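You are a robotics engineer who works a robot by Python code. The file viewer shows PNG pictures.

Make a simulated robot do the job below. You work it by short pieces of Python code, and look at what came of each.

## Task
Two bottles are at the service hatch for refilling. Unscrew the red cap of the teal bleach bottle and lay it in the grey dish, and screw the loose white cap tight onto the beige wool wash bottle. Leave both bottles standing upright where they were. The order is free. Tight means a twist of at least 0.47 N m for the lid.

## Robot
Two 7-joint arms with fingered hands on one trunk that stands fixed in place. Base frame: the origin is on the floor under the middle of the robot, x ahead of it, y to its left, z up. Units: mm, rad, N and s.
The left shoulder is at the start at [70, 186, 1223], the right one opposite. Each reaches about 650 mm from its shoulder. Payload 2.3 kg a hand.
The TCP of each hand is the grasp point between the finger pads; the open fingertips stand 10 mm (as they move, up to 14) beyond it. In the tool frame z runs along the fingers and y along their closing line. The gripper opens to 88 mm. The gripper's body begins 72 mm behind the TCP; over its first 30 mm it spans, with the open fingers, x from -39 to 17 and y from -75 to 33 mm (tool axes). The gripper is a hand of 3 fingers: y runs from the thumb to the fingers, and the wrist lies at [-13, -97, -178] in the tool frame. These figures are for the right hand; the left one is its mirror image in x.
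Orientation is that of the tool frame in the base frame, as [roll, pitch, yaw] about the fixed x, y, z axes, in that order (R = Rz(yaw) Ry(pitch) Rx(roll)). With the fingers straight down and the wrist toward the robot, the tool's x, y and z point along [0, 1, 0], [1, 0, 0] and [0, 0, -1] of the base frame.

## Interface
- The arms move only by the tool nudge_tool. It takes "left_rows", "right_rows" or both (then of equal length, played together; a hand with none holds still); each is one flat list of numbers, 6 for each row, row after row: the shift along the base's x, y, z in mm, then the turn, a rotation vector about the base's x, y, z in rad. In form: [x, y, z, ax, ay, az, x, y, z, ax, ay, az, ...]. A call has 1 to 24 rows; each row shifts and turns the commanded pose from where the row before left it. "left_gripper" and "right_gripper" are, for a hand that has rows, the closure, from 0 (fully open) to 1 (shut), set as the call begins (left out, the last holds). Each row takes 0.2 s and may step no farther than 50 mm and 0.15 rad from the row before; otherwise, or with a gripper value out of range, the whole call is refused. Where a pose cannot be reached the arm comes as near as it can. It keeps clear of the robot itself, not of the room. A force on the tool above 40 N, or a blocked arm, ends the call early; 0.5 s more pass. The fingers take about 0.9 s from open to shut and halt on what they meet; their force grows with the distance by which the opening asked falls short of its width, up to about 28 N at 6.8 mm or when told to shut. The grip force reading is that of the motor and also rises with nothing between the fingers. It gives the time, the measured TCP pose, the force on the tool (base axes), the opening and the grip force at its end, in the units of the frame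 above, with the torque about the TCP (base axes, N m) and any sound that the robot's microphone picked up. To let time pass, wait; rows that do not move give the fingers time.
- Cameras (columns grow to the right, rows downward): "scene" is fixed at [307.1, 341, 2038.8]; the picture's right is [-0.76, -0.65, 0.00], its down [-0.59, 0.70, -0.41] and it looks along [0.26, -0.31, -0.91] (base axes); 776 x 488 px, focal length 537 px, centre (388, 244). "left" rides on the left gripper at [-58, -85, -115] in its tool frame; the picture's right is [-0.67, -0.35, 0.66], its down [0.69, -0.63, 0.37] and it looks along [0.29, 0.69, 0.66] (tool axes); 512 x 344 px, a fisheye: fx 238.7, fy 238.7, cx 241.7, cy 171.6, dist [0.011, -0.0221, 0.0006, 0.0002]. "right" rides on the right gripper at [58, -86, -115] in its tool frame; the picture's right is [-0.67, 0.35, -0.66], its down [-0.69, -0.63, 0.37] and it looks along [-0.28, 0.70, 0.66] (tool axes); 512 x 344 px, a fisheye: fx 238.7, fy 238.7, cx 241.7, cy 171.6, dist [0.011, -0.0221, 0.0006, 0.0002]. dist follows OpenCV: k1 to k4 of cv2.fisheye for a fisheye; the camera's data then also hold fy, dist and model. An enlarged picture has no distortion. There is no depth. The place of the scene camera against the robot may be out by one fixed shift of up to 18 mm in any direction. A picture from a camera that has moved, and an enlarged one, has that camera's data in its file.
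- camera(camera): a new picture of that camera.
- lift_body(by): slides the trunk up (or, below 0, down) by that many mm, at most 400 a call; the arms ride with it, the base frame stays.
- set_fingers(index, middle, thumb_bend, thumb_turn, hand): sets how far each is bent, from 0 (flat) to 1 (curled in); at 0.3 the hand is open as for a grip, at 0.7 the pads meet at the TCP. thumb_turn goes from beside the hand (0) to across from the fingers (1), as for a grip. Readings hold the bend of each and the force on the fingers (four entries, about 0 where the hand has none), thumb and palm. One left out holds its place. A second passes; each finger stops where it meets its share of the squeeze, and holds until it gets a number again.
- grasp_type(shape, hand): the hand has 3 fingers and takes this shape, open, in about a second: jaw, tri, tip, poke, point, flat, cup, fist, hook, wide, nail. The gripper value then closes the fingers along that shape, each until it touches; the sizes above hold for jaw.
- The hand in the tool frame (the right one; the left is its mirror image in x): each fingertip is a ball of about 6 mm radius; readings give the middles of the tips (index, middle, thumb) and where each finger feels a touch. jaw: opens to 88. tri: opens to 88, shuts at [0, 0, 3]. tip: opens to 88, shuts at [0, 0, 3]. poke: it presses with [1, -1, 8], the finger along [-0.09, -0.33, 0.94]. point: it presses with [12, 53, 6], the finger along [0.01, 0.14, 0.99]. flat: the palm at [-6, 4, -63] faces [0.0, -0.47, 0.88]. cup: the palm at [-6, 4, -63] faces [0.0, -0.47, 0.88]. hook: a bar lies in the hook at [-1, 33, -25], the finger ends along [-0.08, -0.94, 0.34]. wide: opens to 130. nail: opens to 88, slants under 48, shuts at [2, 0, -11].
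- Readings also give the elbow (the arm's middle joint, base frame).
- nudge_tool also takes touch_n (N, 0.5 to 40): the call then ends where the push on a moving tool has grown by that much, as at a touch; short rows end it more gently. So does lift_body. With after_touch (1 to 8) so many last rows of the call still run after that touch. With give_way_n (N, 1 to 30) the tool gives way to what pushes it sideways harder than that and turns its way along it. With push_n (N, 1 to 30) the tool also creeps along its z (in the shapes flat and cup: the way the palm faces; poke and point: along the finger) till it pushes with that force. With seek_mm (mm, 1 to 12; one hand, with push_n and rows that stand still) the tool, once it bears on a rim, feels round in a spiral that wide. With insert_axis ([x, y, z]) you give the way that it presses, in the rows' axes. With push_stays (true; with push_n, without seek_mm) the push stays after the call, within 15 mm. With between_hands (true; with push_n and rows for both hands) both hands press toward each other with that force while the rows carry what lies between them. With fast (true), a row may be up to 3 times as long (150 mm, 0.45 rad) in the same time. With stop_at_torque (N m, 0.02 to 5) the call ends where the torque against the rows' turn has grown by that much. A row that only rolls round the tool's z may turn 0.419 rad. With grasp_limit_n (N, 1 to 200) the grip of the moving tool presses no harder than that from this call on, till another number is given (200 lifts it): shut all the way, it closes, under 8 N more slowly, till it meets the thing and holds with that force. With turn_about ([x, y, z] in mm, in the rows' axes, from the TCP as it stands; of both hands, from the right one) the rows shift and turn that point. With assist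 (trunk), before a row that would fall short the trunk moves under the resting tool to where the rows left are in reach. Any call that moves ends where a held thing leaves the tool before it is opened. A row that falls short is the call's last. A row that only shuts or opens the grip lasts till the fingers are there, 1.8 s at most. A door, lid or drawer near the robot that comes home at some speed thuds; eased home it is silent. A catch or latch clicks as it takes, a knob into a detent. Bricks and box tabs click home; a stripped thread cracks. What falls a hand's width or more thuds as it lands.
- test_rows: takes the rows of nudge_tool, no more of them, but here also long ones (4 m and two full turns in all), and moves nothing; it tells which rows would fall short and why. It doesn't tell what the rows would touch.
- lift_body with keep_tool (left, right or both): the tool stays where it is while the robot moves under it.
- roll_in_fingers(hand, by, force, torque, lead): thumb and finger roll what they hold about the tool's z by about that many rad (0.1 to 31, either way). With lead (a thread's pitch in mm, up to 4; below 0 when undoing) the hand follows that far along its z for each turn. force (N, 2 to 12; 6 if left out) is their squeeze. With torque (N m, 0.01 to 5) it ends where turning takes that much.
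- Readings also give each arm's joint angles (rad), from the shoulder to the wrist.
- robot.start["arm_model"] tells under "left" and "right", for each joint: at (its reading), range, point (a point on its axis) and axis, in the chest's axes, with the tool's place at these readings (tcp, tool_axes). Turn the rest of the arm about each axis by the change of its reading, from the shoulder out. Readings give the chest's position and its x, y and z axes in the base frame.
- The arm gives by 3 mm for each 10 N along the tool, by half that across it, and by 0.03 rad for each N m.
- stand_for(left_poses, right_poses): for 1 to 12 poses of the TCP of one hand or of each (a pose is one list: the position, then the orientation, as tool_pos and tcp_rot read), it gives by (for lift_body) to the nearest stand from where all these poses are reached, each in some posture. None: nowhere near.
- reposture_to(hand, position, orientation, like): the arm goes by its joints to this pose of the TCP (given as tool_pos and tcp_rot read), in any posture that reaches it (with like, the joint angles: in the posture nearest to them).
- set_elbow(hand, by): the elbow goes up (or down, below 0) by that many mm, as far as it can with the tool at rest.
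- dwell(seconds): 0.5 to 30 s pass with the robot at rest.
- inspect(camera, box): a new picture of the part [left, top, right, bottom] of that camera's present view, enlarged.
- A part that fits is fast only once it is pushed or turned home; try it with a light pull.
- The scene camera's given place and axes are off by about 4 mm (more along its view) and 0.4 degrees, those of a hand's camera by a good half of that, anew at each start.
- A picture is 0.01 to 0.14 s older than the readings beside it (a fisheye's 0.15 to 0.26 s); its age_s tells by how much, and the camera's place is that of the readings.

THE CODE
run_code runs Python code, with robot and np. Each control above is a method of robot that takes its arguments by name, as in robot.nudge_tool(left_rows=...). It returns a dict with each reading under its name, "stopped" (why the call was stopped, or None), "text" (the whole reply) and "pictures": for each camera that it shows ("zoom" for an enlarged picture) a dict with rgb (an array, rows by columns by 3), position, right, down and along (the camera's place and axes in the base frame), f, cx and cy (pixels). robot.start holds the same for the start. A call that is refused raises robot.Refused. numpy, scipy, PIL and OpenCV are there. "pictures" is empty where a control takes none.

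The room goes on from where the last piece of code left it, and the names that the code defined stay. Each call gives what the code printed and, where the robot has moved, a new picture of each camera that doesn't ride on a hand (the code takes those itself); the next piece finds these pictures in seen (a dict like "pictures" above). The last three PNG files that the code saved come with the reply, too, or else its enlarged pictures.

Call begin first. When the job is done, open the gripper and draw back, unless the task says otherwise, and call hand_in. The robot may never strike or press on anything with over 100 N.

Request:
begin()

```text
The code runs in /workdir/runs/start0.
time: 0.0
left_tool_pos: [304.8, 227.1, 1439.1]
left_tcp_rot: [-3.14, 0.002, 1.57]
left_wrist_force: [-1.1, 0.1, 0.6]
left_ft_torque: [0.02, 0.0, -0.01]
left_finger_gap: 87.6
left_grasp_force: 0.0
left_shape: jaw
left_bend: [0.3, 0.3, 0.3, 0.97]
left_finger forces: [0.0, 0.1, 0.1, 0.0, 0.0, 0.1]
left_fingertips: [[-5.0, 49.0, 2.5], [9.5, 49.4, 3.5], [1.0, -50.4, 1.3]]
left_joint angles: [2.967, 0.508, 1.183, 0.852, -1.08, -1.997, 0.325]
left_elbow: [113.1, 279.7, 1433.1]
right_tool_pos: [326.3, -41.9, 1403.8]
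right_tcp_rot: [-3.141, 0.0, 1.568]
right_wrist_force: [0.1, 0.3, 0.2]
right_ft_torque: [0.0, -0.01, 0.0]
right_finger_gap: 87.5
right_grasp_force: 0.1
right_shape: jaw
right_bend: [0.3, 0.3, 0.3, 0.97]
right_finger forces: [0.0, 0.0, 0.1, 0.0, 0.0, 0.1]
right_fingertips: [[5.1, 48.5, 1.3], [-9.2, 49.6, 2.4], [0.2, -49.6, 0.9]]
right_joint angles: [2.74, 0.141, 1.557, 0.965, 1.976, 1.906, -2.251]
right_elbow: [161.1, -193.7, 1433.3]
trunk travel left (down, up): [-781.0, 59.0]
chest position: [4.0, 2.0, 1223.4]
chest axes: [[1.0, -0.0004, -0.0029], [0.0004, 1.0, -0.0013], [0.0029, 0.0013, 1.0]]
at 0 s; pictures: scene
```

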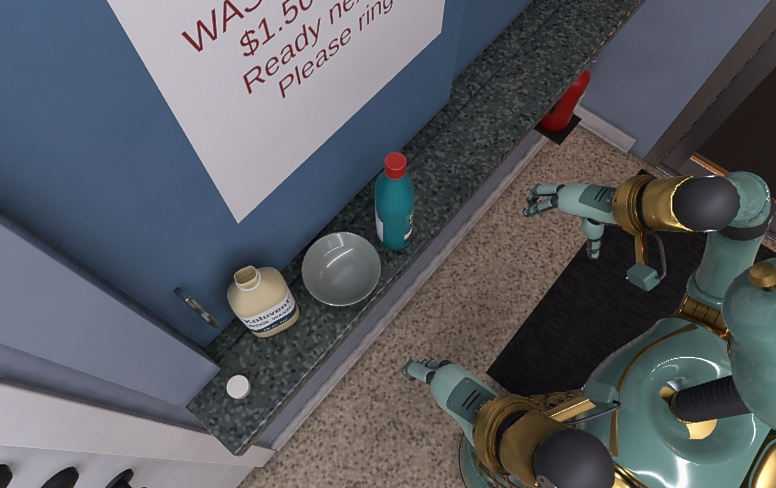

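```python
from PIL import Image
import json
print(robot.start.keys())
print(robot.start["arm_model"])
sc=robot.start["pictures"]["scene"]
print({k:v for k,v in sc.items() if k!='rgb'})
def save(p,name,scale=1):
    im=Image.fromarray(np.asarray(p['rgb']).astype(np.uint8))
    if scale!=1: im=im.resize((int(im.width*scale),int(im.height*scale)),Image.LANCZOS)
    im.save(name)
z1=robot.inspect(camera="scene",box=[190,240,350,420])['pictures']['zoom']
z2=robot.inspect(camera="scene",box=[290,140,460,320])['pictures']['zoom']
save(z1,'z1.png');save(z2,'z2.png')
print({k:v for k,v in z1.items() if k!='rgb'},z1['rgb'].shape)
print({k:v for k,v in z2.items() if k!='rgb'},z2['rgb'].shape)
l=robot.camera(camera="left")['pictures']['left'];r=robot.camera(camera="right")['pictures']['right']
print({k:v for k,v in l.items() if k!='rgb'})
Image.fromarray(np.hstack([l['rgb'],r['rgb']])).save('lr.png')
```

```text
dict_keys(['stopped', 'text', 'time', 'left_tool_pos', 'left_tcp_rot', 'left_wrist_force', 'left_ft_torque', 'left_finger_gap', 'left_grasp_force', 'left_shape', 'left_bend', 'left_finger forces', 'left_fingertips', 'left_joint angles', 'left_elbow', 'right_tool_pos', 'right_tcp_rot', 'right_wrist_force', 'right_ft_torque', 'right_finger_gap', 'right_grasp_force', 'right_shape', 'right_bend', 'right_finger forces', 'right_fingertips', 'right_joint angles', 'right_elbow', 'trunk travel left (down, up)', 'chest position', 'chest axes', 'pictures', 'arm_model'])
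{'left': {'at': [2.96758, 0.50719, 1.18333, 0.85137, -1.08088, -1.99735, 0.32393], 'range': [[-1.15192, 2.96706], [-0.40143, 2.56563], [-2.56563, 2.56563], [0.03491, 2.51327], [-2.86234, 2.86234], [-2.00713, 2.00713], [-3.00197, 3.00197]], 'point': [[66.4, 130.6, 0.1], [66.4, 184.3, 0.2], [76.6, 217.6, 59.3], [110.8, 276.6, 206.1], [136.0, 277.7, 272.9], [198.6, 236.1, 395.2], [231.9, 236.1, 351.5]], 'axis': [[0.0, -1.0, -0.0013], [-0.9854, -0.0002, 0.1703], [-0.1488, -0.4847, -0.862], [0.8811, 0.3307, -0.3381], [-0.4357, 0.2898, -0.8522], [-0.2524, -0.9481, -0.1933], [-0.6063, -0.0008, 0.7952]], 'slides': [False, False, False, False, False, False, False], 'tcp': [296.5, 223.5, 218.0], 'tool_axes': [[-0.0007, 1.0, 0.0004], [1.0, 0.0007, 0.0056], [0.0056, 0.0004, -1.0]]}, 'right': {'at': [2.73947, 0.14137, 1.55753, 0.96429, 1.97536, 1.90573, -2.2513], 'range': [[-1.15192, 2.96706], [-0.40143, 2.56563], [-2.56563, 2.56563], [0.03491, 2.51327], [-2.86234, 2.86234], [-2.00713, 2.00713], [-3.00197, 3.00197]], 'point': [[66.4, -133.8, -0.3], [66.4, -187.6, -0.3], [92.8, -197.3, 62.3], [156.0, -197.3, 211.2], [180.9, -163.5, 269.0], [220.3, -58.3, 358.5], [253.7, -58.2, 314.7]], 'axis': [[0.0, -1.0, -0.0013], [0.9214, 0.0005, -0.3886], [0.3848, -0.1421, 0.912], [-0.9206, 0.0126, 0.3903], [0.2743, 0.7323, 0.6233], [-0.6179, 0.6309, -0.4692], [0.6057, 0.0014, -0.7957]], 'slides': [False, False, False, False, False, False, False], 'tcp': [318.1, -45.3, 181.2], 'tool_axes': [[0.0009, 1.0, 0.0024], [1.0, -0.0009, 0.0049], [0.0049, 0.0024, -1.0]]}}
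{'position': array([ 307.1,  341. , 2038.8]), 'right': array([-0.7611, -0.6486,  0.    ]), 'down': array([-0.5928,  0.6956, -0.4059]), 'along': array([ 0.2633, -0.309 , -0.9139]), 'f': 537.2, 'cx': 388.0, 'cy': 244.0, 'age_s': 0.066}
{'position': array([ 307.1,  341. , 2038.8]), 'right': array([-0.7611, -0.6486,  0.    ]), 'down': array([-0.5928,  0.6956, -0.4059]), 'along': array([ 0.2633, -0.309 , -0.9139]), 'f': 1456.3, 'cx': 707.9, 'cy': 10.8, 'age_s': 0.066} (488, 776, 3)
{'position': array([ 307.1,  341. , 2038.8]), 'right': array([-0.7611, -0.6486,  0.    ]), 'down': array([-0.5928,  0.6956, -0.4059]), 'along': array([ 0.2633, -0.309 , -0.9139]), 'f': 1456.3, 'cx': 423.2, 'cy': 282.0, 'age_s': 0.066} (488, 776, 3)
{'position': array([ 220.5,  169.4, 1553.4]), 'right': array([-0.3491, -0.6717, -0.6534]), 'down': array([-0.6299,  0.6844, -0.3671]), 'along': array([ 0.6938,  0.2834, -0.662 ]), 'f': 238.7, 'cx': 241.7, 'cy': 171.6, 'fy': 238.7, 'dist': array([ 0.011 , -0.0221,  0.0006,  0.0002]), 'model': 'fisheye', 'age_s': 0.238}
at 0 s; pictures: z1.png, z2.png, lr.png
```

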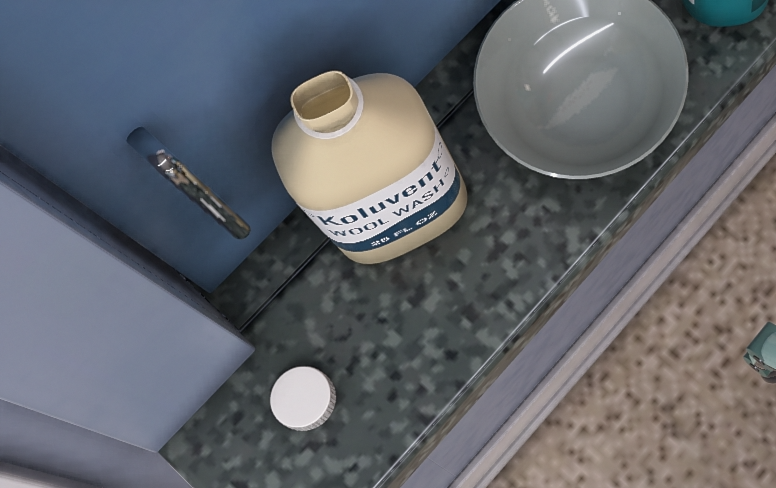

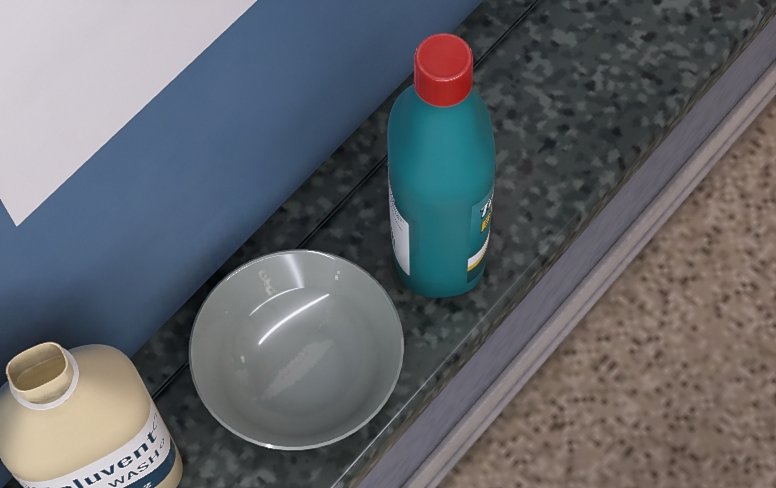

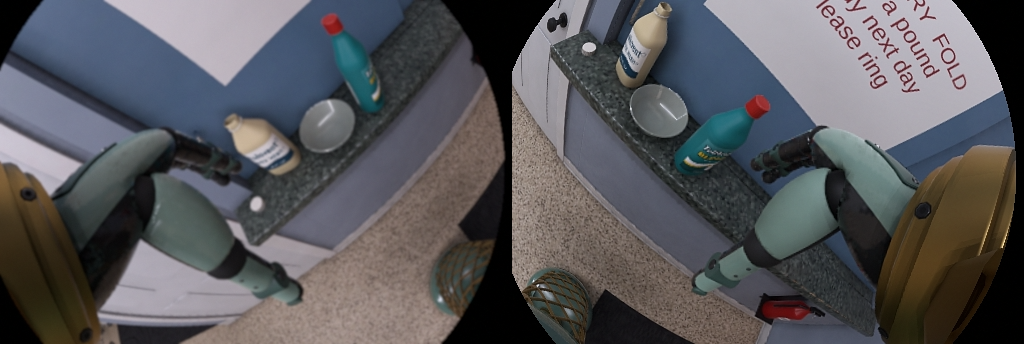

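```python
import cv2
from scipy.spatial.transform import Rotation as Rot
np.set_printoptions(precision=3,suppress=True,linewidth=150)
def axes(p): return np.array([p['right'],p['down'],p['along']],float)
def ray(p,u,v):
    if p.get('model')=='fisheye':
        K=np.array([[p['f'],0,p['cx']],[0,p['fy'],p['cy']],[0,0,1.]])
        x=cv2.fisheye.undistortPoints(np.array([[[u,v]]],float),K,np.array(p['dist'],float))[0,0]
        d=np.array([x[0],x[1],1])
    else: d=np.array([(u-p['cx'])/p['f'],(v-p['cy'])/p['f'],1])
    d=axes(p).T@d
    return np.array(p['position'],float),d/np.linalg.norm(d)
def proj(p,X):
    X=np.atleast_2d(np.array(X,float)); c=(X-np.array(p['position']))@axes(p).T
    if p.get('model')=='fisheye':
        r=np.hypot(c[:,0],c[:,1]); th=np.arctan2(r,c[:,2]); k=p['dist']
        td=th*(1+k[0]*th**2+k[1]*th**4+k[2]*th**6+k[3]*th**8)
        return np.c_[p['cx']+p['f']*td*c[:,0]/r,p['cy']+p['fy']*td*c[:,1]/r]
    return np.c_[p['cx']+p['f']*c[:,0]/c[:,2],p['cy']+p['f']*c[:,1]/c[:,2]]
def tri(*obs):
    A=np.zeros((3,3));b=np.zeros(3);rs=[]
    for p,u,v in obs:
        o,d=ray(p,u,v);M=np.eye(3)-np.outer(d,d);A+=M;b+=M@o;rs.append((o,M))
    X=np.linalg.solve(A,b)
    return X,[round(float(np.linalg.norm(M@(X-o))),1) for o,M in rs]
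def onz(p,u,v,z):
    o,d=ray(p,u,v);return o+d*(z-o[2])/d[2]
def zoom(cam,box,name=None):
    p=robot.inspect(camera=cam,box=[int(b) for b in box])['pictures']['zoom']
    if name: save(p,name)
    return p
lz=zoom('left',[200,0,420,240],'lz.png'); rz=zoom('right',[40,0,290,190],'rz.png')
for p in (lz,rz): print({k:v for k,v in p.items() if k!='rgb'},p['rgb'].shape)
print('redcap top',tri((z2,443,55),(l,331,19),(r,760-512,102)))
print('white cap',tri((z1,301,397),(l,257,203),(r,589-512,46)))
print('beige mouth',tri((z1,322,94),(l,232,119),(r,664-512,6)))
print('dish',tri((z2,296,350),(l,327,125),(r,658-512,110)))
```

```text
{'position': array([ 220.5,  169.4, 1553.4]), 'right': array([-0.349, -0.672, -0.653]), 'down': array([-0.63 ,  0.684, -0.367]), 'along': array([ 0.694,  0.283, -0.662]), 'f': 323.7, 'cx': 86.9, 'cy': 392.1, 'age_s': 0.238} (512, 512, 3)
{'position': array([ 239.8,   17.1, 1517.5]), 'right': array([ 0.349, -0.67 ,  0.655]), 'down': array([-0.63 , -0.685, -0.366]), 'along': array([ 0.694, -0.285, -0.661]), 'f': 213.7, 'cx': 458.2, 'cy': 458.2, 'age_s': 0.204} (512, 512, 3)
redcap top (array([ 600.318,  -28.929, 1305.084]), [5.2, 9.9, 7.0])
white cap (array([ 611.786,  394.267, 1055.389]), [2.4, 5.6, 4.4])
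beige mouth (array([ 658.93 ,  258.746, 1268.094]), [3.4, 7.8, 6.4])
dish (array([ 613.562,  113.444, 1081.748]), [4.0, 7.5, 5.6])
at 0 s; pictures: lz.png, rz.png
```

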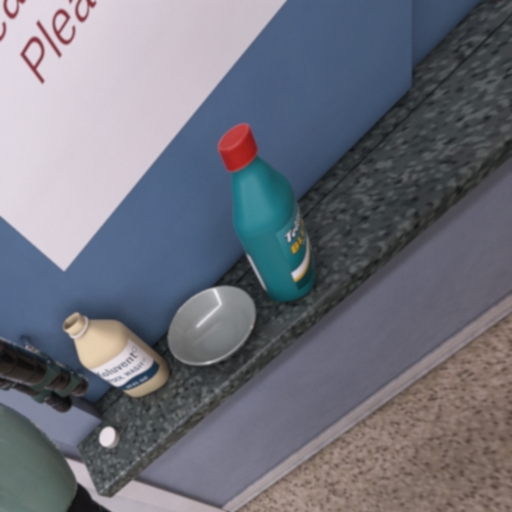

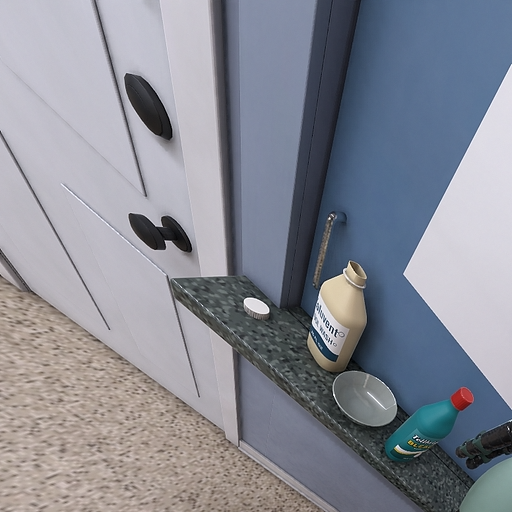

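```python
print('red LR',tri((lz,234,139),(rz,466,396)))
print('white LR',tri((lz,107,436),(rz,257,305)))
print('mouth LR',tri((lz,73,322),(rz,356,269)))
print('poster corner',tri((lz,64,269),(rz,403,273)), tri((lz,64,269),(rz,403,273),(sc,238,222)))
print('counter corner',tri((lz,103,496),(rz,170,278)),tri((lz,103,496),(rz,170,278),(sc,237,455)))
print('handle top',tri((z1,160,157),(rz,332,215)), 'bottom',tri((z1,243,230),(rz,315,286)))
print('frame corner',tri((z1,255,348),(rz,281,307)))
for nm,u,v in [('wall-counter',210,292),('line',242,332),('line2',470,92),('edge',380,480),('edge2',700,130),('framec',255,348),('framec2',160,452)]:
    print(nm,onz(z1,u,v,1040))
for nm,u,v in [('wall-counter',140,352),('wall',480,5),('edge',335,482),('edge',760,60)]:
    print(nm,onz(z2,u,v,1040))
z=zoom('scene',[215,250,305,340],'a.png')
z=zoom('scene',[360,145,430,255],'b.png')
z=zoom('right',[95,0,175,95],'c.png')
```

```text
red LR (array([ 578.935,  -25.106, 1317.149]), [1.6, 1.6])
white LR (array([ 597.2  ,  383.719, 1071.802]), [0.9, 0.9])
mouth LR (array([ 633.377,  249.636, 1281.988]), [0.5, 0.5])
poster corner (array([ 687.802,  204.134, 1319.274]), [1.7, 1.7]) (array([ 713.534,  211.367, 1307.473]), [5.6, 3.8, 2.5])
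counter corner (array([ 510.528,  452.456, 1065.504]), [4.5, 4.5]) (array([ 532.168,  477.762, 1032.834]), [8.3, 5.9, 3.9])
handle top (array([ 692.325,  347.206, 1282.631]), [3.6, 3.6]) bottom (array([ 686.44 ,  344.855, 1147.712]), [2.1, 2.1])
frame corner (array([ 664.618,  394.054, 1045.225]), [0.1, 0.1])
wall-counter [ 718.84   388.377 1040.   ]
line [ 681.411  392.682 1040.   ]
line2 [ 685.255  165.819 1040.   ]
edge [ 540.076  399.466 1040.   ]
edge2 [ 537.951   78.893 1040.   ]
framec [ 666.567  394.289 1040.   ]
framec2 [ 663.565  481.408 1040.   ]
wall-counter [ 716.731  181.097 1040.   ]
wall [ 720.578 -216.009 1040.   ]
edge [ 541.939  161.574 1040.   ]
edge [ 515.349 -321.378 1040.   ]
at 0 s; pictures: a.png, b.png, c.png
```

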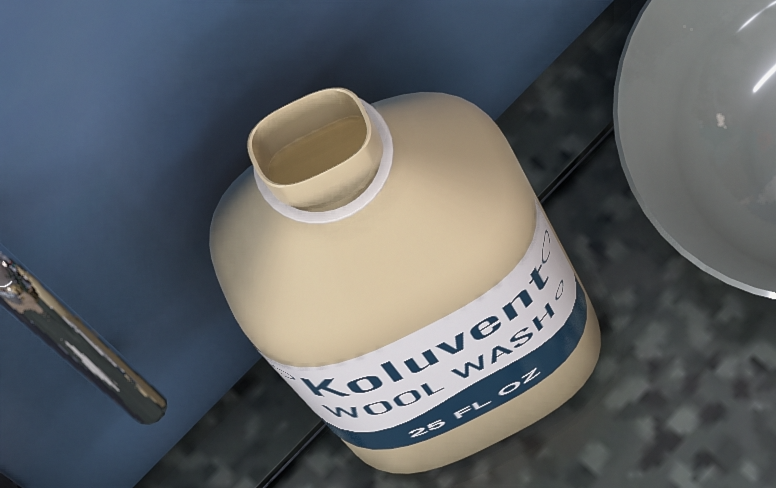

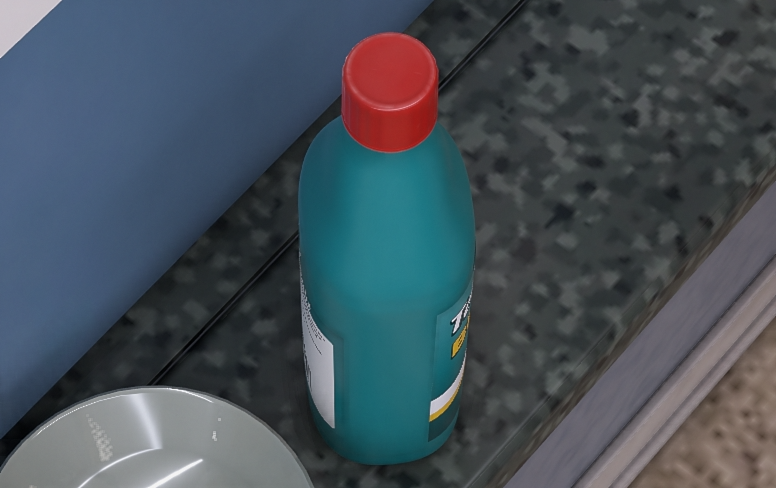

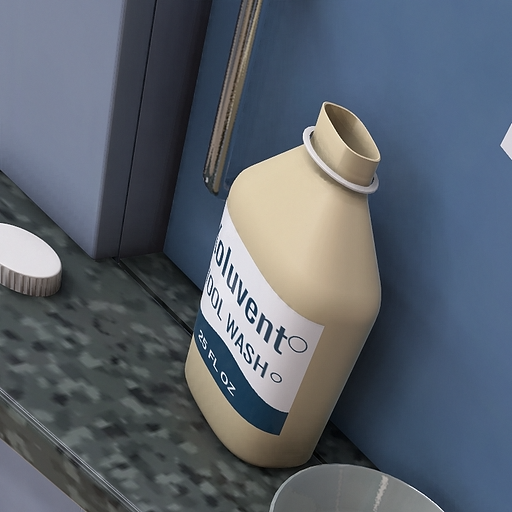

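```python
import time
AM=robot.start['arm_model']
def fk(hand,q,chest=None,allp=False):
    m=AM[hand]; R=np.eye(3); t=np.zeros(3); pts=[]
    for i in range(7):
        a=np.array(m['axis'][i]);a=a/np.linalg.norm(a);p=np.array(m['point'][i])
        pts.append(R@p+t)
        Ri=Rot.from_rotvec(a*(q[i]-m['at'][i])).as_matrix()
        t=t+R@(p-Ri@p); R=R@Ri
    P=R@np.array(m['tcp'])+t; T=R@np.array(m['tool_axes']).T
    if chest is not None:
        C=np.array(robot.start['chest axes']).T
        P=C@P+chest; T=C@T; pts=[C@x+chest for x in pts]
    return (P,T,np.array(pts)) if allp else (P,T)
ch=np.array(robot.start['chest position'])
for h in ('left','right'):
    P,T,pts=fk(h,robot.start[h+'_joint angles'],ch,True);print(P,T,sep='\n')
    for e in (0.035,0.2,0.4,0.6,0.8,1.2):
        q=list(AM[h]['at']);q[3]=e
        _,_,pts=fk(h,q,None,True);print(e,np.linalg.norm(pts[5]-pts[1]))
def rpy(R): return Rot.from_matrix(R).as_euler('xyz').tolist()
def Rm(r): return Rot.from_euler('xyz',r).as_matrix()
def Rz(a): return Rot.from_rotvec([0,0,a]).as_matrix()
Rdown=np.array([[0,1,0],[1,0,0],[0,0,-1.]]).T
def down(yaw): return Rz(yaw)@Rdown
def side(hand,yaw):
    z=np.array([np.cos(yaw),np.sin(yaw),0]); x=np.array([0,0,1.]) if hand=='right' else np.array([0,0,-1.])
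    return np.c_[x,np.cross(z,x),z]
D=np.pi/180
for nm,kw in [('white down',dict(left_poses=[[611,394,1050]+rpy(down(21*D))])),
  ('white down near',dict(left_poses=[[570,330,1050]+rpy(down(16*D))])),
  ('teal top',dict(right_poses=[[595,-28,1290]+rpy(down(16*D))])),
  ('beige top',dict(left_poses=[[655,258,1275]+rpy(down(7*D))])),
  ('beige side',dict(left_poses=[[655,258,1150]+rpy(side('left',-22*D))])),
  ('teal side',dict(right_poses=[[595,-28,1170]+rpy(side('right',45*D))])),
  ('dish down',dict(left_poses=[[610,113,1070]+rpy(down(-8*D))])),
  ]:
    try: print(nm,robot.stand_for(**kw)['text'])
    except Exception as e: print(nm,e)
```

```text
[ 301.371  225.683 1440.003]
[[-0.001  1.     0.002]
 [ 1.     0.001 -0.002]
 [-0.002  0.002 -1.   ]]
0.035 440.6913798112829
0.2 442.35048632498126
0.4 440.3342380169563
0.6 433.9254131361625
0.8 423.1883679286933
1.2 389.20357881952833
[ 322.417  -43.116 1403.613]
[[ 0.001  1.     0.002]
 [ 1.    -0.001  0.   ]
 [ 0.     0.002 -1.   ]]
0.035 440.7228473539964
0.2 442.38844366286315
0.4 440.3795859466137
0.6 433.97755857388455
0.8 423.24664315627484
1.2 389.2718183183186
solution.py:74: UserWarning: Gimbal lock detected. Setting third angle to zero since it is not possible to uniquely determine all angles.
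white down by: None
white down near by: None
teal top by: None
beige top by: None
beige side by: -100.0
teal side by: 0.0
dish down by: None
at 0 s; pictures: scene
```

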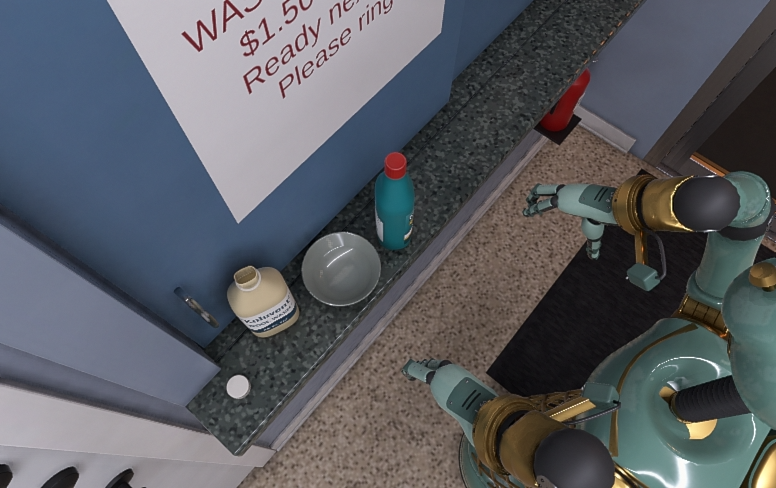

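```python
import warnings; warnings.filterwarnings('ignore')
from scipy.optimize import least_squares
def rodr(a,th):
    K=np.array([[0,-a[2],a[1]],[a[2],0,-a[0]],[-a[1],a[0],0]]);return np.eye(3)+np.sin(th)*K+(1-np.cos(th))*K@K
KM={}
for h in AM:
    m=AM[h];A=np.array(m['axis']);A/=np.linalg.norm(A,axis=1)[:,None]
    U,_,Vt=np.linalg.svd(np.array(m['tool_axes']).T)
    KM[h]=(A,np.array(m['point']),np.array(m['at']),np.array(m['tcp']),U@Vt,np.array(m['range']))
def fkj(h,q):
    A,Pn,at,tcp,T0,_=KM[h];R=np.eye(3);t=np.zeros(3);pts=np.zeros((7,3));ax=np.zeros((7,3))
    for i in range(7):
        pts[i]=R@Pn[i]+t;ax[i]=R@A[i];Ri=rodr(A[i],q[i]-at[i]);t=t+R@(Pn[i]-Ri@Pn[i]);R=R@Ri
    P=R@tcp+t
    J=np.vstack([np.cross(ax,P-pts).T/200,ax.T])
    return P,R@T0,pts,J
CH=np.array([7.,2.,0])
def ik(h,P,R,cz,q0,it=120,center=0.05):
    rg=KM[h][5];q=np.array(q0,float);Pc=np.array(P)-CH-[0,0,cz];mid=rg.mean(1);half=(rg[:,1]-rg[:,0])/2
    for k in range(it):
        p,T,pts,J=fkj(h,q)
        e=np.r_[(Pc-p)/200,Rot.from_matrix(R@T.T).as_rotvec()]
        Ji=J.T@np.linalg.inv(J@J.T+0.002*np.eye(6))
        g=-((q-mid)/half)**5*center if k<it-25 else np.zeros(7)
        dq=Ji@e+(np.eye(7)-np.linalg.pinv(J)@J)@g
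        n=np.abs(dq).max()
        if n>0.3:dq*=0.3/n
        q=np.clip(q+dq,rg[:,0],rg[:,1])
        if n<2e-4 and np.linalg.norm(e)<1e-3:break
    p,T,pts,J=fkj(h,q)
    err=np.linalg.norm(Pc-p)+200*np.linalg.norm(Rot.from_matrix(R@T.T).as_rotvec())
    return q,err,pts+CH+[0,0,cz]
rng=np.random.default_rng(0)
def iks(h,P,R,cz,n=14,show=True):
    rg=KM[h][5];out=[]
    for i in range(n):
        q,e,pts=ik(h,P,R,cz,rng.uniform(rg[:,0],rg[:,1]))
        if e<2 and not any(np.abs(q-o[0]).max()<0.6 for o in out): out.append((q,np.minimum(q-rg[:,0],rg[:,1]-q).min(),pts[3]))
    out.sort(key=lambda o:-o[1])
    if show:
        for o in out: print('   ',o[0],round(o[1],2),o[2].round())
    return out
t0=time.time()
print('white near');iks('left',[570,330,1050],down(16*D),1223)
print('teal side');iks('right',[595,-28,1170],side('right',45*D),1223)
print('beige side');iks('left',[655,258,1150],side('left',-22*D),1150)
print('left top');iks('left',[400,0,1200],down(-30*D),1223)
print('right hold');iks('right',[400,0,1080],side('right',80*D),1223)
print(time.time()-t0)
for cz in (0,):
  for p in ([570,330,1050],[540,300,1050],[560,200,1050],[500,200,1050]):
    print(p,robot.stand_for(left_poses=[p+rpy(down(np.arctan2(p[1]-186,p[0]-70)))])['text'])
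```

```text
white near
    [ 1.836  0.648  0.91   0.843 -1.372 -0.768  0.503] 0.81 [ 264.  310. 1261.]
    [ 1.907  0.067 -0.677  0.844  0.962 -0.623 -0.489] 0.47 [ 294.  216. 1282.]
    [ 1.864  0.629  0.824  0.844  1.845  0.737 -2.649] 0.35 [ 264.  307. 1265.]
teal side
    [ 1.644  0.392  1.174  1.538 -0.148  1.02   0.429] 0.79 [ 293. -253. 1230.]
    [2.043 0.021 0.47  1.537 0.075 1.042 1.106] 0.42 [ 286. -180. 1309.]
    [ 0.9    0.276  2.276  1.538  2.803 -0.817  2.623] 0.06 [ 259. -231. 1095.]
beige side
    [1.749 0.693 1.185 1.25  0.012 0.791 0.295] 1.09 [ 262.  316. 1176.]
    [ 1.142 -0.331 -2.309  1.251 -0.123  0.531 -2.335] 0.07 [ 282.  128. 1072.]
left top
    [ 2.441  0.359  1.171  1.738 -1.23  -0.953  0.805] 0.53 [ 223.  247. 1387.]
    [ 2.919 -0.094  0.472  1.738  0.027 -0.519 -0.068] 0.05 [ 143.  154. 1440.]
right hold
    [ 1.655  0.607  0.64   2.125  2.173 -1.127 -2.27 ] 0.39 [ 270. -305. 1221.]
    [ 1.73   0.512  0.527  2.125 -0.939  1.226  0.948] 0.39 [ 279. -288. 1236.]
    [ 0.983  0.894  1.482  2.125 -0.973  0.621  0.432] 0.39 [ 207. -349. 1132.]
    [ 1.116  0.88   1.325  2.125  2.147 -0.698 -2.627] 0.38 [ 218. -348. 1146.]
    [ 0.384  0.778  2.203  2.125  2.634 -0.302  2.828] 0.17 [ 152. -333. 1065.]
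2.90364670753479
[570, 330, 1050] by: None
[540, 300, 1050] by: 0.0
[560, 200, 1050] by: 0.0
[500, 200, 1050] by: 0.0
at 0 s; pictures: scene
```

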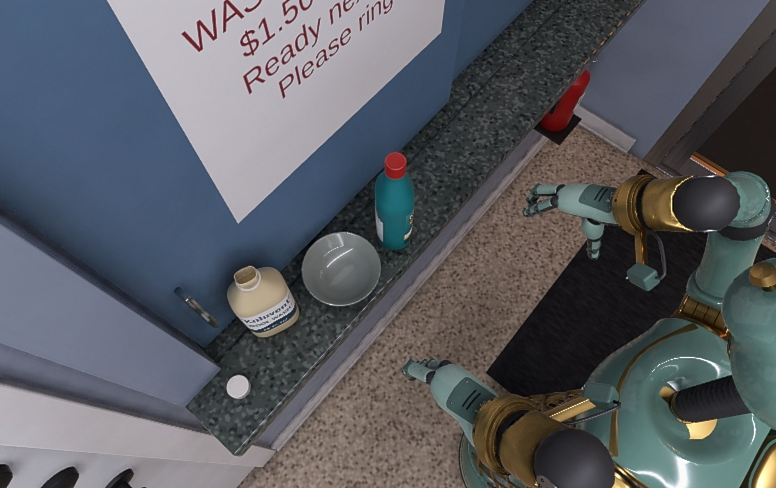

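```python
S=dict(robot.start)
def upd(r):
    for k,v in r.items():
        if k not in('pictures',): S[k]=v
    return r
def pose(h): return np.array(S[h+'_tool_pos'],float),Rm(S[h+'_tcp_rot'])
def st(h):
    P,R=pose(h)
    print(h,'P',P,'z',R[:,2],'y',R[:,1],'F',S[h+'_wrist_force'],'T',S[h+'_ft_torque'],'gap',S[h+'_finger_gap'],'gf',S[h+'_grasp_force'],'ff',S[h+'_finger forces'],'q',S[h+'_joint angles'],'stop',S['stopped'])
def mkrows(P0,R0,P1,R1,step=25,astep=0.1,n=None):
    d=np.array(P1,float)-P0; w=Rot.from_matrix(R1@R0.T).as_rotvec()
    if n is None:n=max(1,int(np.ceil(max(np.linalg.norm(d)/step,np.linalg.norm(w)/astep))))
    return [list(np.r_[d/n,w/n]) for i in range(n)]
def flat(rows): return [float(x) for r in rows for x in r]
def play(h,rows,**kw):
    for i in range(0,len(rows),24):
        r=upd(robot.nudge_tool(**{h+'_rows':flat(rows[i:i+24])},**kw))
        if r['stopped']: print('STOPPED',r['stopped']);break
    return r
def test(h,P,R,P0=None):
    p,r=pose(h); rows=mkrows(p,r,P,R,step=50,astep=0.15)
    return robot.test_rows(**{h+'_rows':flat(rows[:24])})['text']
def goto(h,P,R=None,step=25,astep=0.1,**kw):
    p,r=pose(h)
    if R is None:R=r
    res=play(h,mkrows(p,r,P,R,step,astep),**kw)
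    p,r=pose(h)
    print(h,'err',np.round(p-np.array(P),1),round(np.linalg.norm(Rot.from_matrix(R@r.T).as_rotvec()),3))
    return res
def cam(c): return robot.camera(camera=c)['pictures'][c]
def zat(c,X,half,name=None,base=None):
    p=base if base is not None else (sc if c=='scene' else cam(c))
    u,v=proj(p,X)[0]; H,W=p['rgb'].shape[:2]
    box=[max(0,u-half),max(0,v-half),min(W,u+half),min(H,v+half)]
    return zoom(c,box,name)
print(test('left',[460,290,1230],down(10*D)))
```

```text
every row is in reach
left fingertips at the last pose, as now bent (base frame): [[508.0, 292.0, 1229.0], [506.0, 306.0, 1228.0], [409.0, 280.0, 1230.0]]
at 0 s; pictures: scene
```

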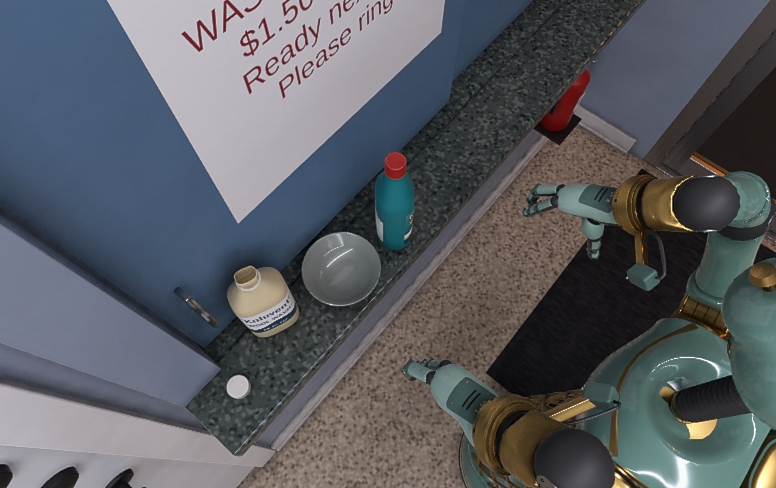

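```python
goto('left',[460,290,1230],down(10*D)); st('left')
V={}
V['l1']=cam('left'); save(V['l1'],'a.png',2)
V['l1b']=zat('left',[655,258,1170],85,'b.png',V['l1'])
V['l1w']=zat('left',[611,394,1050],45,'c.png',V['l1'])
```

```text
left err [-0.6 -1.1  0.2] 0.003
left P [ 459.4  288.9 1230.2] z [-0.002 -0.    -1.   ] y [ 0.984  0.176 -0.002] F [-0.2, -0.4, 0.8] T [-0.02, -0.02, 0.02] gap 87.6 gf 0.1 ff [0.0, 0.0, 0.1, 0.0, 0.0, 0.0] q [2.583, 0.895, 0.908, 1.489, -1.398, -1.285, 0.641] stop None
at 3 s; pictures: scene, a.png, b.png, c.png
```

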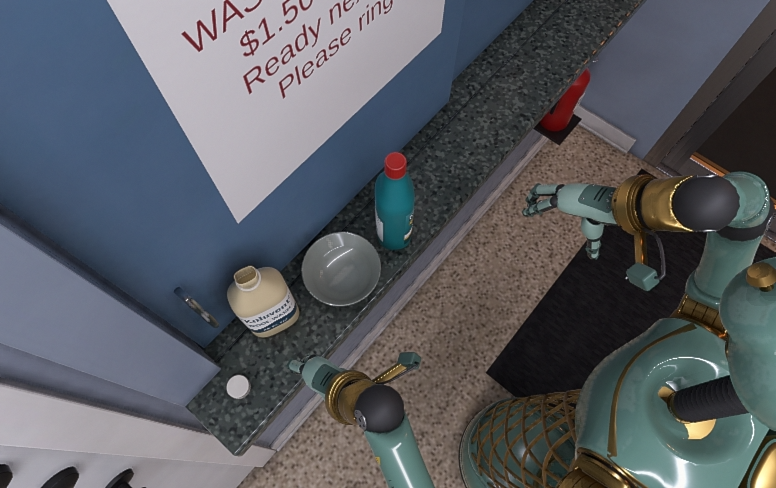

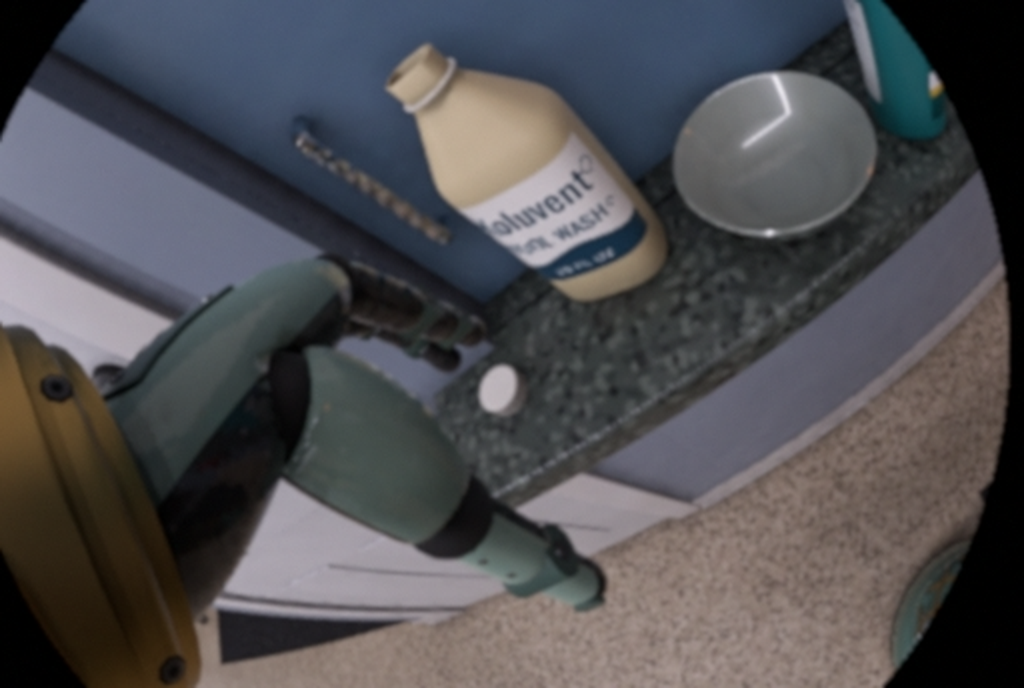

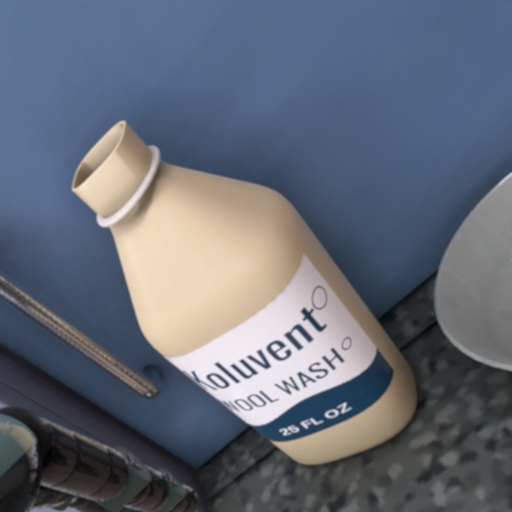

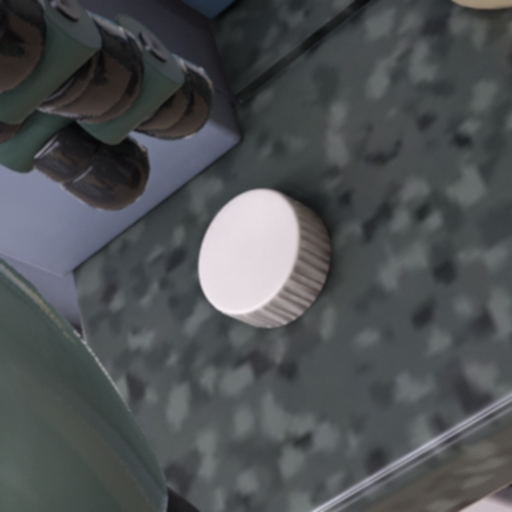

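```python
def cz(): return S['chest position'][2]
q0=np.array(S['right_joint angles'])
for P,yaw in (([400,-260,1250],30),([420,-220,1200],45)):
    o=iks('right',P,side('right',yaw*D),cz())
    q1=o[0][0]
    for s in np.linspace(0,1,6):
        p,T,pts,_=fkj('right',q0+(q1-q0)*s);print(s,(p+CH+[0,0,cz()]).round(),(pts[3]+CH+[0,0,cz()]).round())
print(test('right',[420,-220,1200],side('right',45*D)))
```

```text
Traceback (most recent call last):
  File "code8", line 6, in <module>
    q1=o[0][0]
       ~^^^
IndexError: list index out of range
at 3 s; pictures: none, as the robot has not moved
```

```python
for P,yaw in (([450,-230,1200],30),([450,-170,1200],45),([470,-150,1200],45),([450,-170,1200],60)):
    print(P,yaw)
    o=iks('right',P,side('right',yaw*D),cz())
    if not o: continue
    q1=o[0][0]
    for s in np.linspace(0,1,6):
        p,T,pts,_=fkj('right',q0+(q1-q0)*s);print(round(s,1),(p+CH+[0,0,cz()]).round(),(pts[3]+CH+[0,0,cz()]).round())
print(test('right',[450,-170,1200],side('right',45*D)))
```

```text
[450, -230, 1200] 30
    [-1.028  1.768 -2.363  2.494 -0.228  1.229  0.248] 0.02 [ 134. -407. 1239.]
    [ 2.547  0.135 -0.239  2.494 -0.15   1.532  1.599] 0.02 [ 218. -222. 1397.]
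    [ 1.582  1.426  1.347  2.495 -0.216  1.205  0.135] 0.02 [ 129. -409. 1218.]
0.0 [ 324.  -44. 1405.] [ 162. -195. 1434.]
0.2 [ 412. -318. 1070.] [ 273. -274. 1294.]
0.4 [  79. -550.  965.] [ 218. -348. 1148.]
0.6 [-112. -609. 1291.] [  99. -398. 1139.]
0.8 [ 202. -468. 1541.] [  72. -415. 1216.]
1.0 [ 450. -230. 1200.] [ 134. -407. 1239.]
[450, -170, 1200] 45
    [ 2.519  0.029 -0.23   2.464  2.8   -1.546 -1.446] 0.05 [ 224. -198. 1395.]
    [ 2.57   0.335 -0.097  2.465 -0.401  1.425  1.386] 0.05 [ 209. -263. 1391.]
    [ 2.008  1.314  0.889  2.465 -0.289  1.009  0.288] 0.05 [ 148. -402. 1241.]
    [ 0.826  1.328  2.168  2.465 -0.169  0.942 -0.059] 0.05 [ 136. -403. 1182.]
0.0 [ 324.  -44. 1405.] [ 162. -195. 1434.]
0.2 [ 400.   33. 1334.] [ 179. -192. 1427.]
0.4 [ 437.   68. 1245.] [ 194. -191. 1418.]
0.6 [ 458.   44. 1184.] [ 207. -192. 1410.]
0.8 [ 474.  -43. 1168.] [ 217. -195. 1402.]
1.0 [ 450. -170. 1200.] [ 224. -198. 1395.]
[470, -150, 1200] 45
    [ 2.516  0.106 -0.066  2.382 -0.257  1.433  1.557] 0.13 [ 225. -211. 1394.]
    [ 1.62   1.208  1.322  2.383 -0.22   1.049  0.172] 0.13 [ 176. -392. 1222.]
    [-1.066  2.038 -2.341  2.382 -0.267  1.103  0.418] 0.09 [ 184. -382. 1265.]
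    [ 2.514  0.389  0.076  2.382  2.843 -1.35  -1.88 ] 0.02 [ 216. -271. 1381.]
0.0 [ 324.  -44. 1405.] [ 162. -195. 1434.]
0.2 [ 429. -112. 1387.] [ 178. -195. 1427.]
0.4 [ 491. -162. 1400.] [ 193. -197. 1418.]
0.6 [ 522. -159. 1384.] [ 206. -201. 1410.]
0.8 [ 519. -142. 1307.] [ 216. -206. 1401.]
1.0 [ 470. -150. 1200.] [ 225. -211. 1394.]
[450, -170, 1200] 60
    [ 2.513  0.214 -0.355  2.283 -0.816  1.461  1.746] 0.23 [ 221. -242. 1390.]
    [ 2.185  1.442  0.738  2.284 -0.534  0.467  0.49 ] 0.23 [ 120. -410. 1234.]
    [ 1.594  1.48   1.366  2.284 -0.417  0.43   0.329] 0.23 [ 117. -411. 1218.]
    [ 1.598  1.48   1.362  2.284  2.723 -0.431 -2.811] 0.14 [ 117. -411. 1219.]
    [ 0.466 -0.153 -2.566  2.283 -2.338 -1.491  0.944] 0.0 [ 194. -163. 1028.]
0.0 [ 324.  -44. 1405.] [ 162. -195. 1434.]
0.2 [ 441. -145. 1406.] [ 180. -200. 1426.]
0.4 [ 496. -208. 1447.] [ 195. -208. 1416.]
0.6 [ 522. -188. 1435.] [ 207. -219. 1407.]
0.8 [ 516. -161. 1330.] [ 216. -230. 1397.]
1.0 [ 450. -170. 1200.] [ 221. -242. 1390.]
right hand would fall short: row 10 (row 10: joint 4 at its end (1 is at the shoulder); short by 7.0 mm and 0.052 rad; another posture of the arm reaches the last pose; with assist the robot looks for a place from which the rows are in reach)
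right fingertips at the last pose, as now bent (base frame): [[484.0, -205.0, 1204.0], [486.0, -205.0, 1190.0], [414.0, -135.0, 1199.0]]
at 3 s; pictures: scene
```

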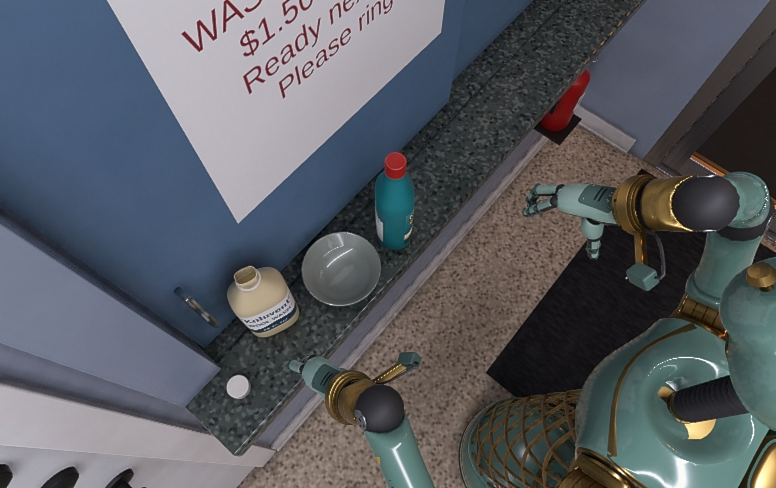

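```python
print(test('right',[440,-60,1260],down(25*D)))
goto('right',[440,-60,1260],down(25*D)); st('right')
def grab(name,c,targets):
    V[name]=cam(c)
    for k,(X,half) in targets.items():
        u,v=proj(V[name],X)[0]
        if 20<u<492 and 10<v<334:
            try: V[name+k]=zat(c,X,half,None,V[name])
            except Exception as e: print(name,k,e)
TG={'t':([595,-28,1180],95),'d':([613,113,1060],70),'b':([655,258,1170],85),'w':([611,394,1050],50),'c':([580,230,1040],70),'e':([600,-150,1040],70)}
grab('r1','right',TG); grab('l1','left',TG)
goto('left',[490,360,1130],down(15*D)); grab('l2','left',TG)
goto('left',[470,200,1180],down(-15*D)); grab('l3','left',TG)
print(V.keys())
def mont(keys,name,cols=3,size=512):
    ims=[Image.fromarray(V[k]['rgb']) for k in keys];rows=(len(ims)+cols-1)//cols
    W=max(i.width for i in ims);H=max(i.height for i in ims)
    M=Image.new('RGB',(W*cols,H*rows))
    for i,im in enumerate(ims): M.paste(im,(W*(i%cols),H*(i//cols)))
    M.save(name)
mont(['r1','l2','l3'],'a.png')
```

```text
every row is in reach
right fingertips at the last pose, as now bent (base frame): [[481.0, -35.0, 1257.0], [487.0, -48.0, 1256.0], [393.0, -82.0, 1258.0]]
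right err [-1.4 -1.4 -0.8] 0.003
right P [ 438.6  -61.4 1259.2] z [-0.001  0.002 -1.   ] y [ 0.907  0.421 -0.001] F [0.0, 0.1, -0.1] T [-0.02, 0.03, -0.02] gap 87.6 gf 0.0 ff [0.1, 0.1, 0.0, 0.1, 0.0, 0.0] q [2.265, 0.492, 1.513, 1.447, 1.805, 1.356, -2.56] stop None
left err [-0.3  0.8 -0.5] 0.007
left err [-1.4  1.2 -0.8] 0.005
dict_keys(['l1', 'l1b', 'l1w', 'r1', 'r1t', 'r1d', 'r1b', 'r1w', 'r1c', 'r1e', 'l1d', 'l1c', 'l1e', 'l2', 'l2d', 'l2w', 'l2c', 'l3', 'l3d', 'l3b', 'l3w', 'l3c', 'l3e'])
at 10 s; pictures: scene, a.png
```

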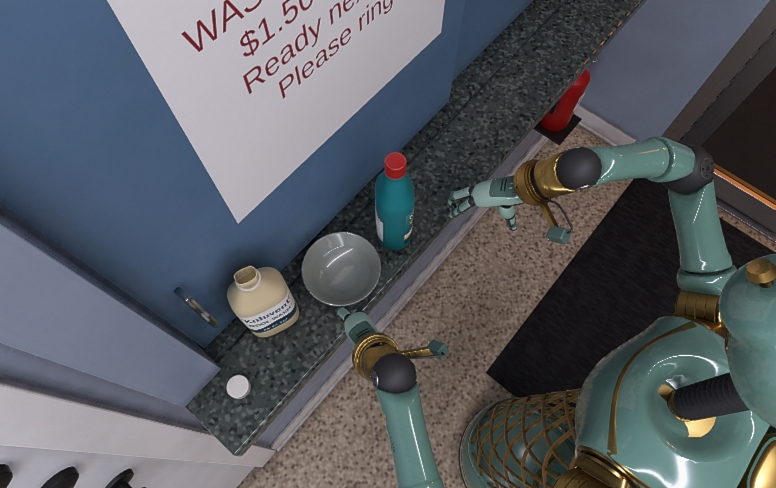

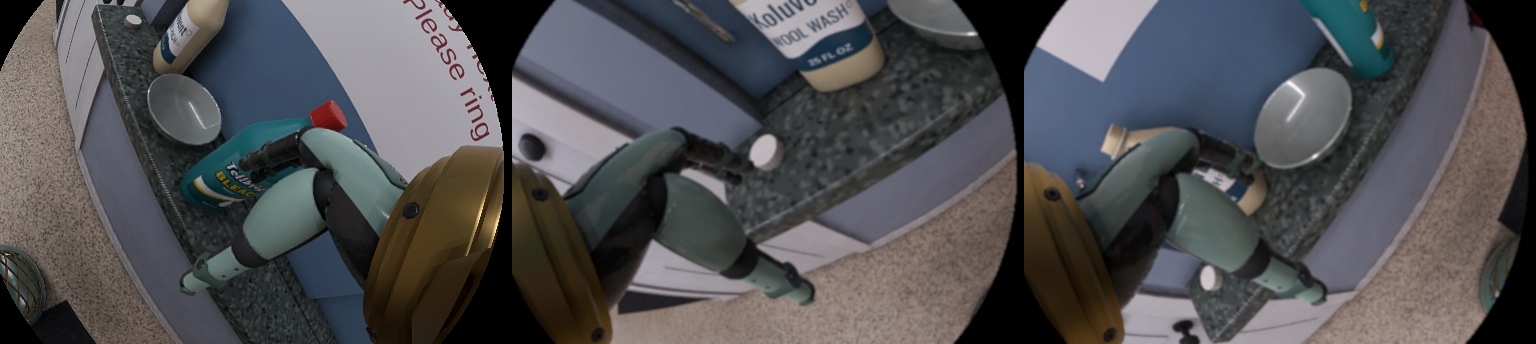

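```python
TG['r']=([595,-28,1290],40); TG['n']=([655,258,1260],40); TG['f']=([590,0,1040],70)
grab('r1','right',TG)
goto('right',[440,-190,1180],down(10*D)); grab('r2','right',TG)
goto('left',[450,70,1260],down(-20*D)); grab('l4','left',TG)
goto('left',[450,330,1300],down(0*D)); grab('l5','left',TG)
goto('right',[440,-130,1290],down(45*D)); grab('r3','right',TG)
goto('left',[380,330,1250],down(20*D))
for k,(X,half) in TG.items(): V['s'+k]=zat('scene',X,half*0.7)
mont(['r2','l4','l5','r3'],'a.png',2)
def rect(p,z,x0=500,x1=740,y0=-300,y1=500,res=0.5):
    xs=np.arange(x1,x0,-res);ys=np.arange(y1,y0,-res)
    Y,X=np.meshgrid(ys,xs);Pw=np.c_[X.ravel(),Y.ravel(),np.full(X.size,z)]
    uv=proj(p,Pw).astype(np.float32)
    c=(Pw-p['position'])@np.array(p['along']); uv[c<=0]=-10
    return cv2.remap(np.asarray(p['rgb']),uv[:,0].reshape(X.shape),uv[:,1].reshape(X.shape),cv2.INTER_LINEAR)
Image.fromarray(np.vstack([rect(V[k],1040) for k in ('sc','l1c','r3c')])).save('b.png')
```

```text
right err [ 0.6 -0.6 -0.8] 0.008
left err [-0.8  0.9 -0.3] 0.009
left err [ 0.2  0.2 -1.2] 0.009
right err [ -1.6 -12.3 -22.7] 0.129
left err [-0.6  0.2 -0.4] 0.005
at 22 s; pictures: scene, a.png, b.png
```

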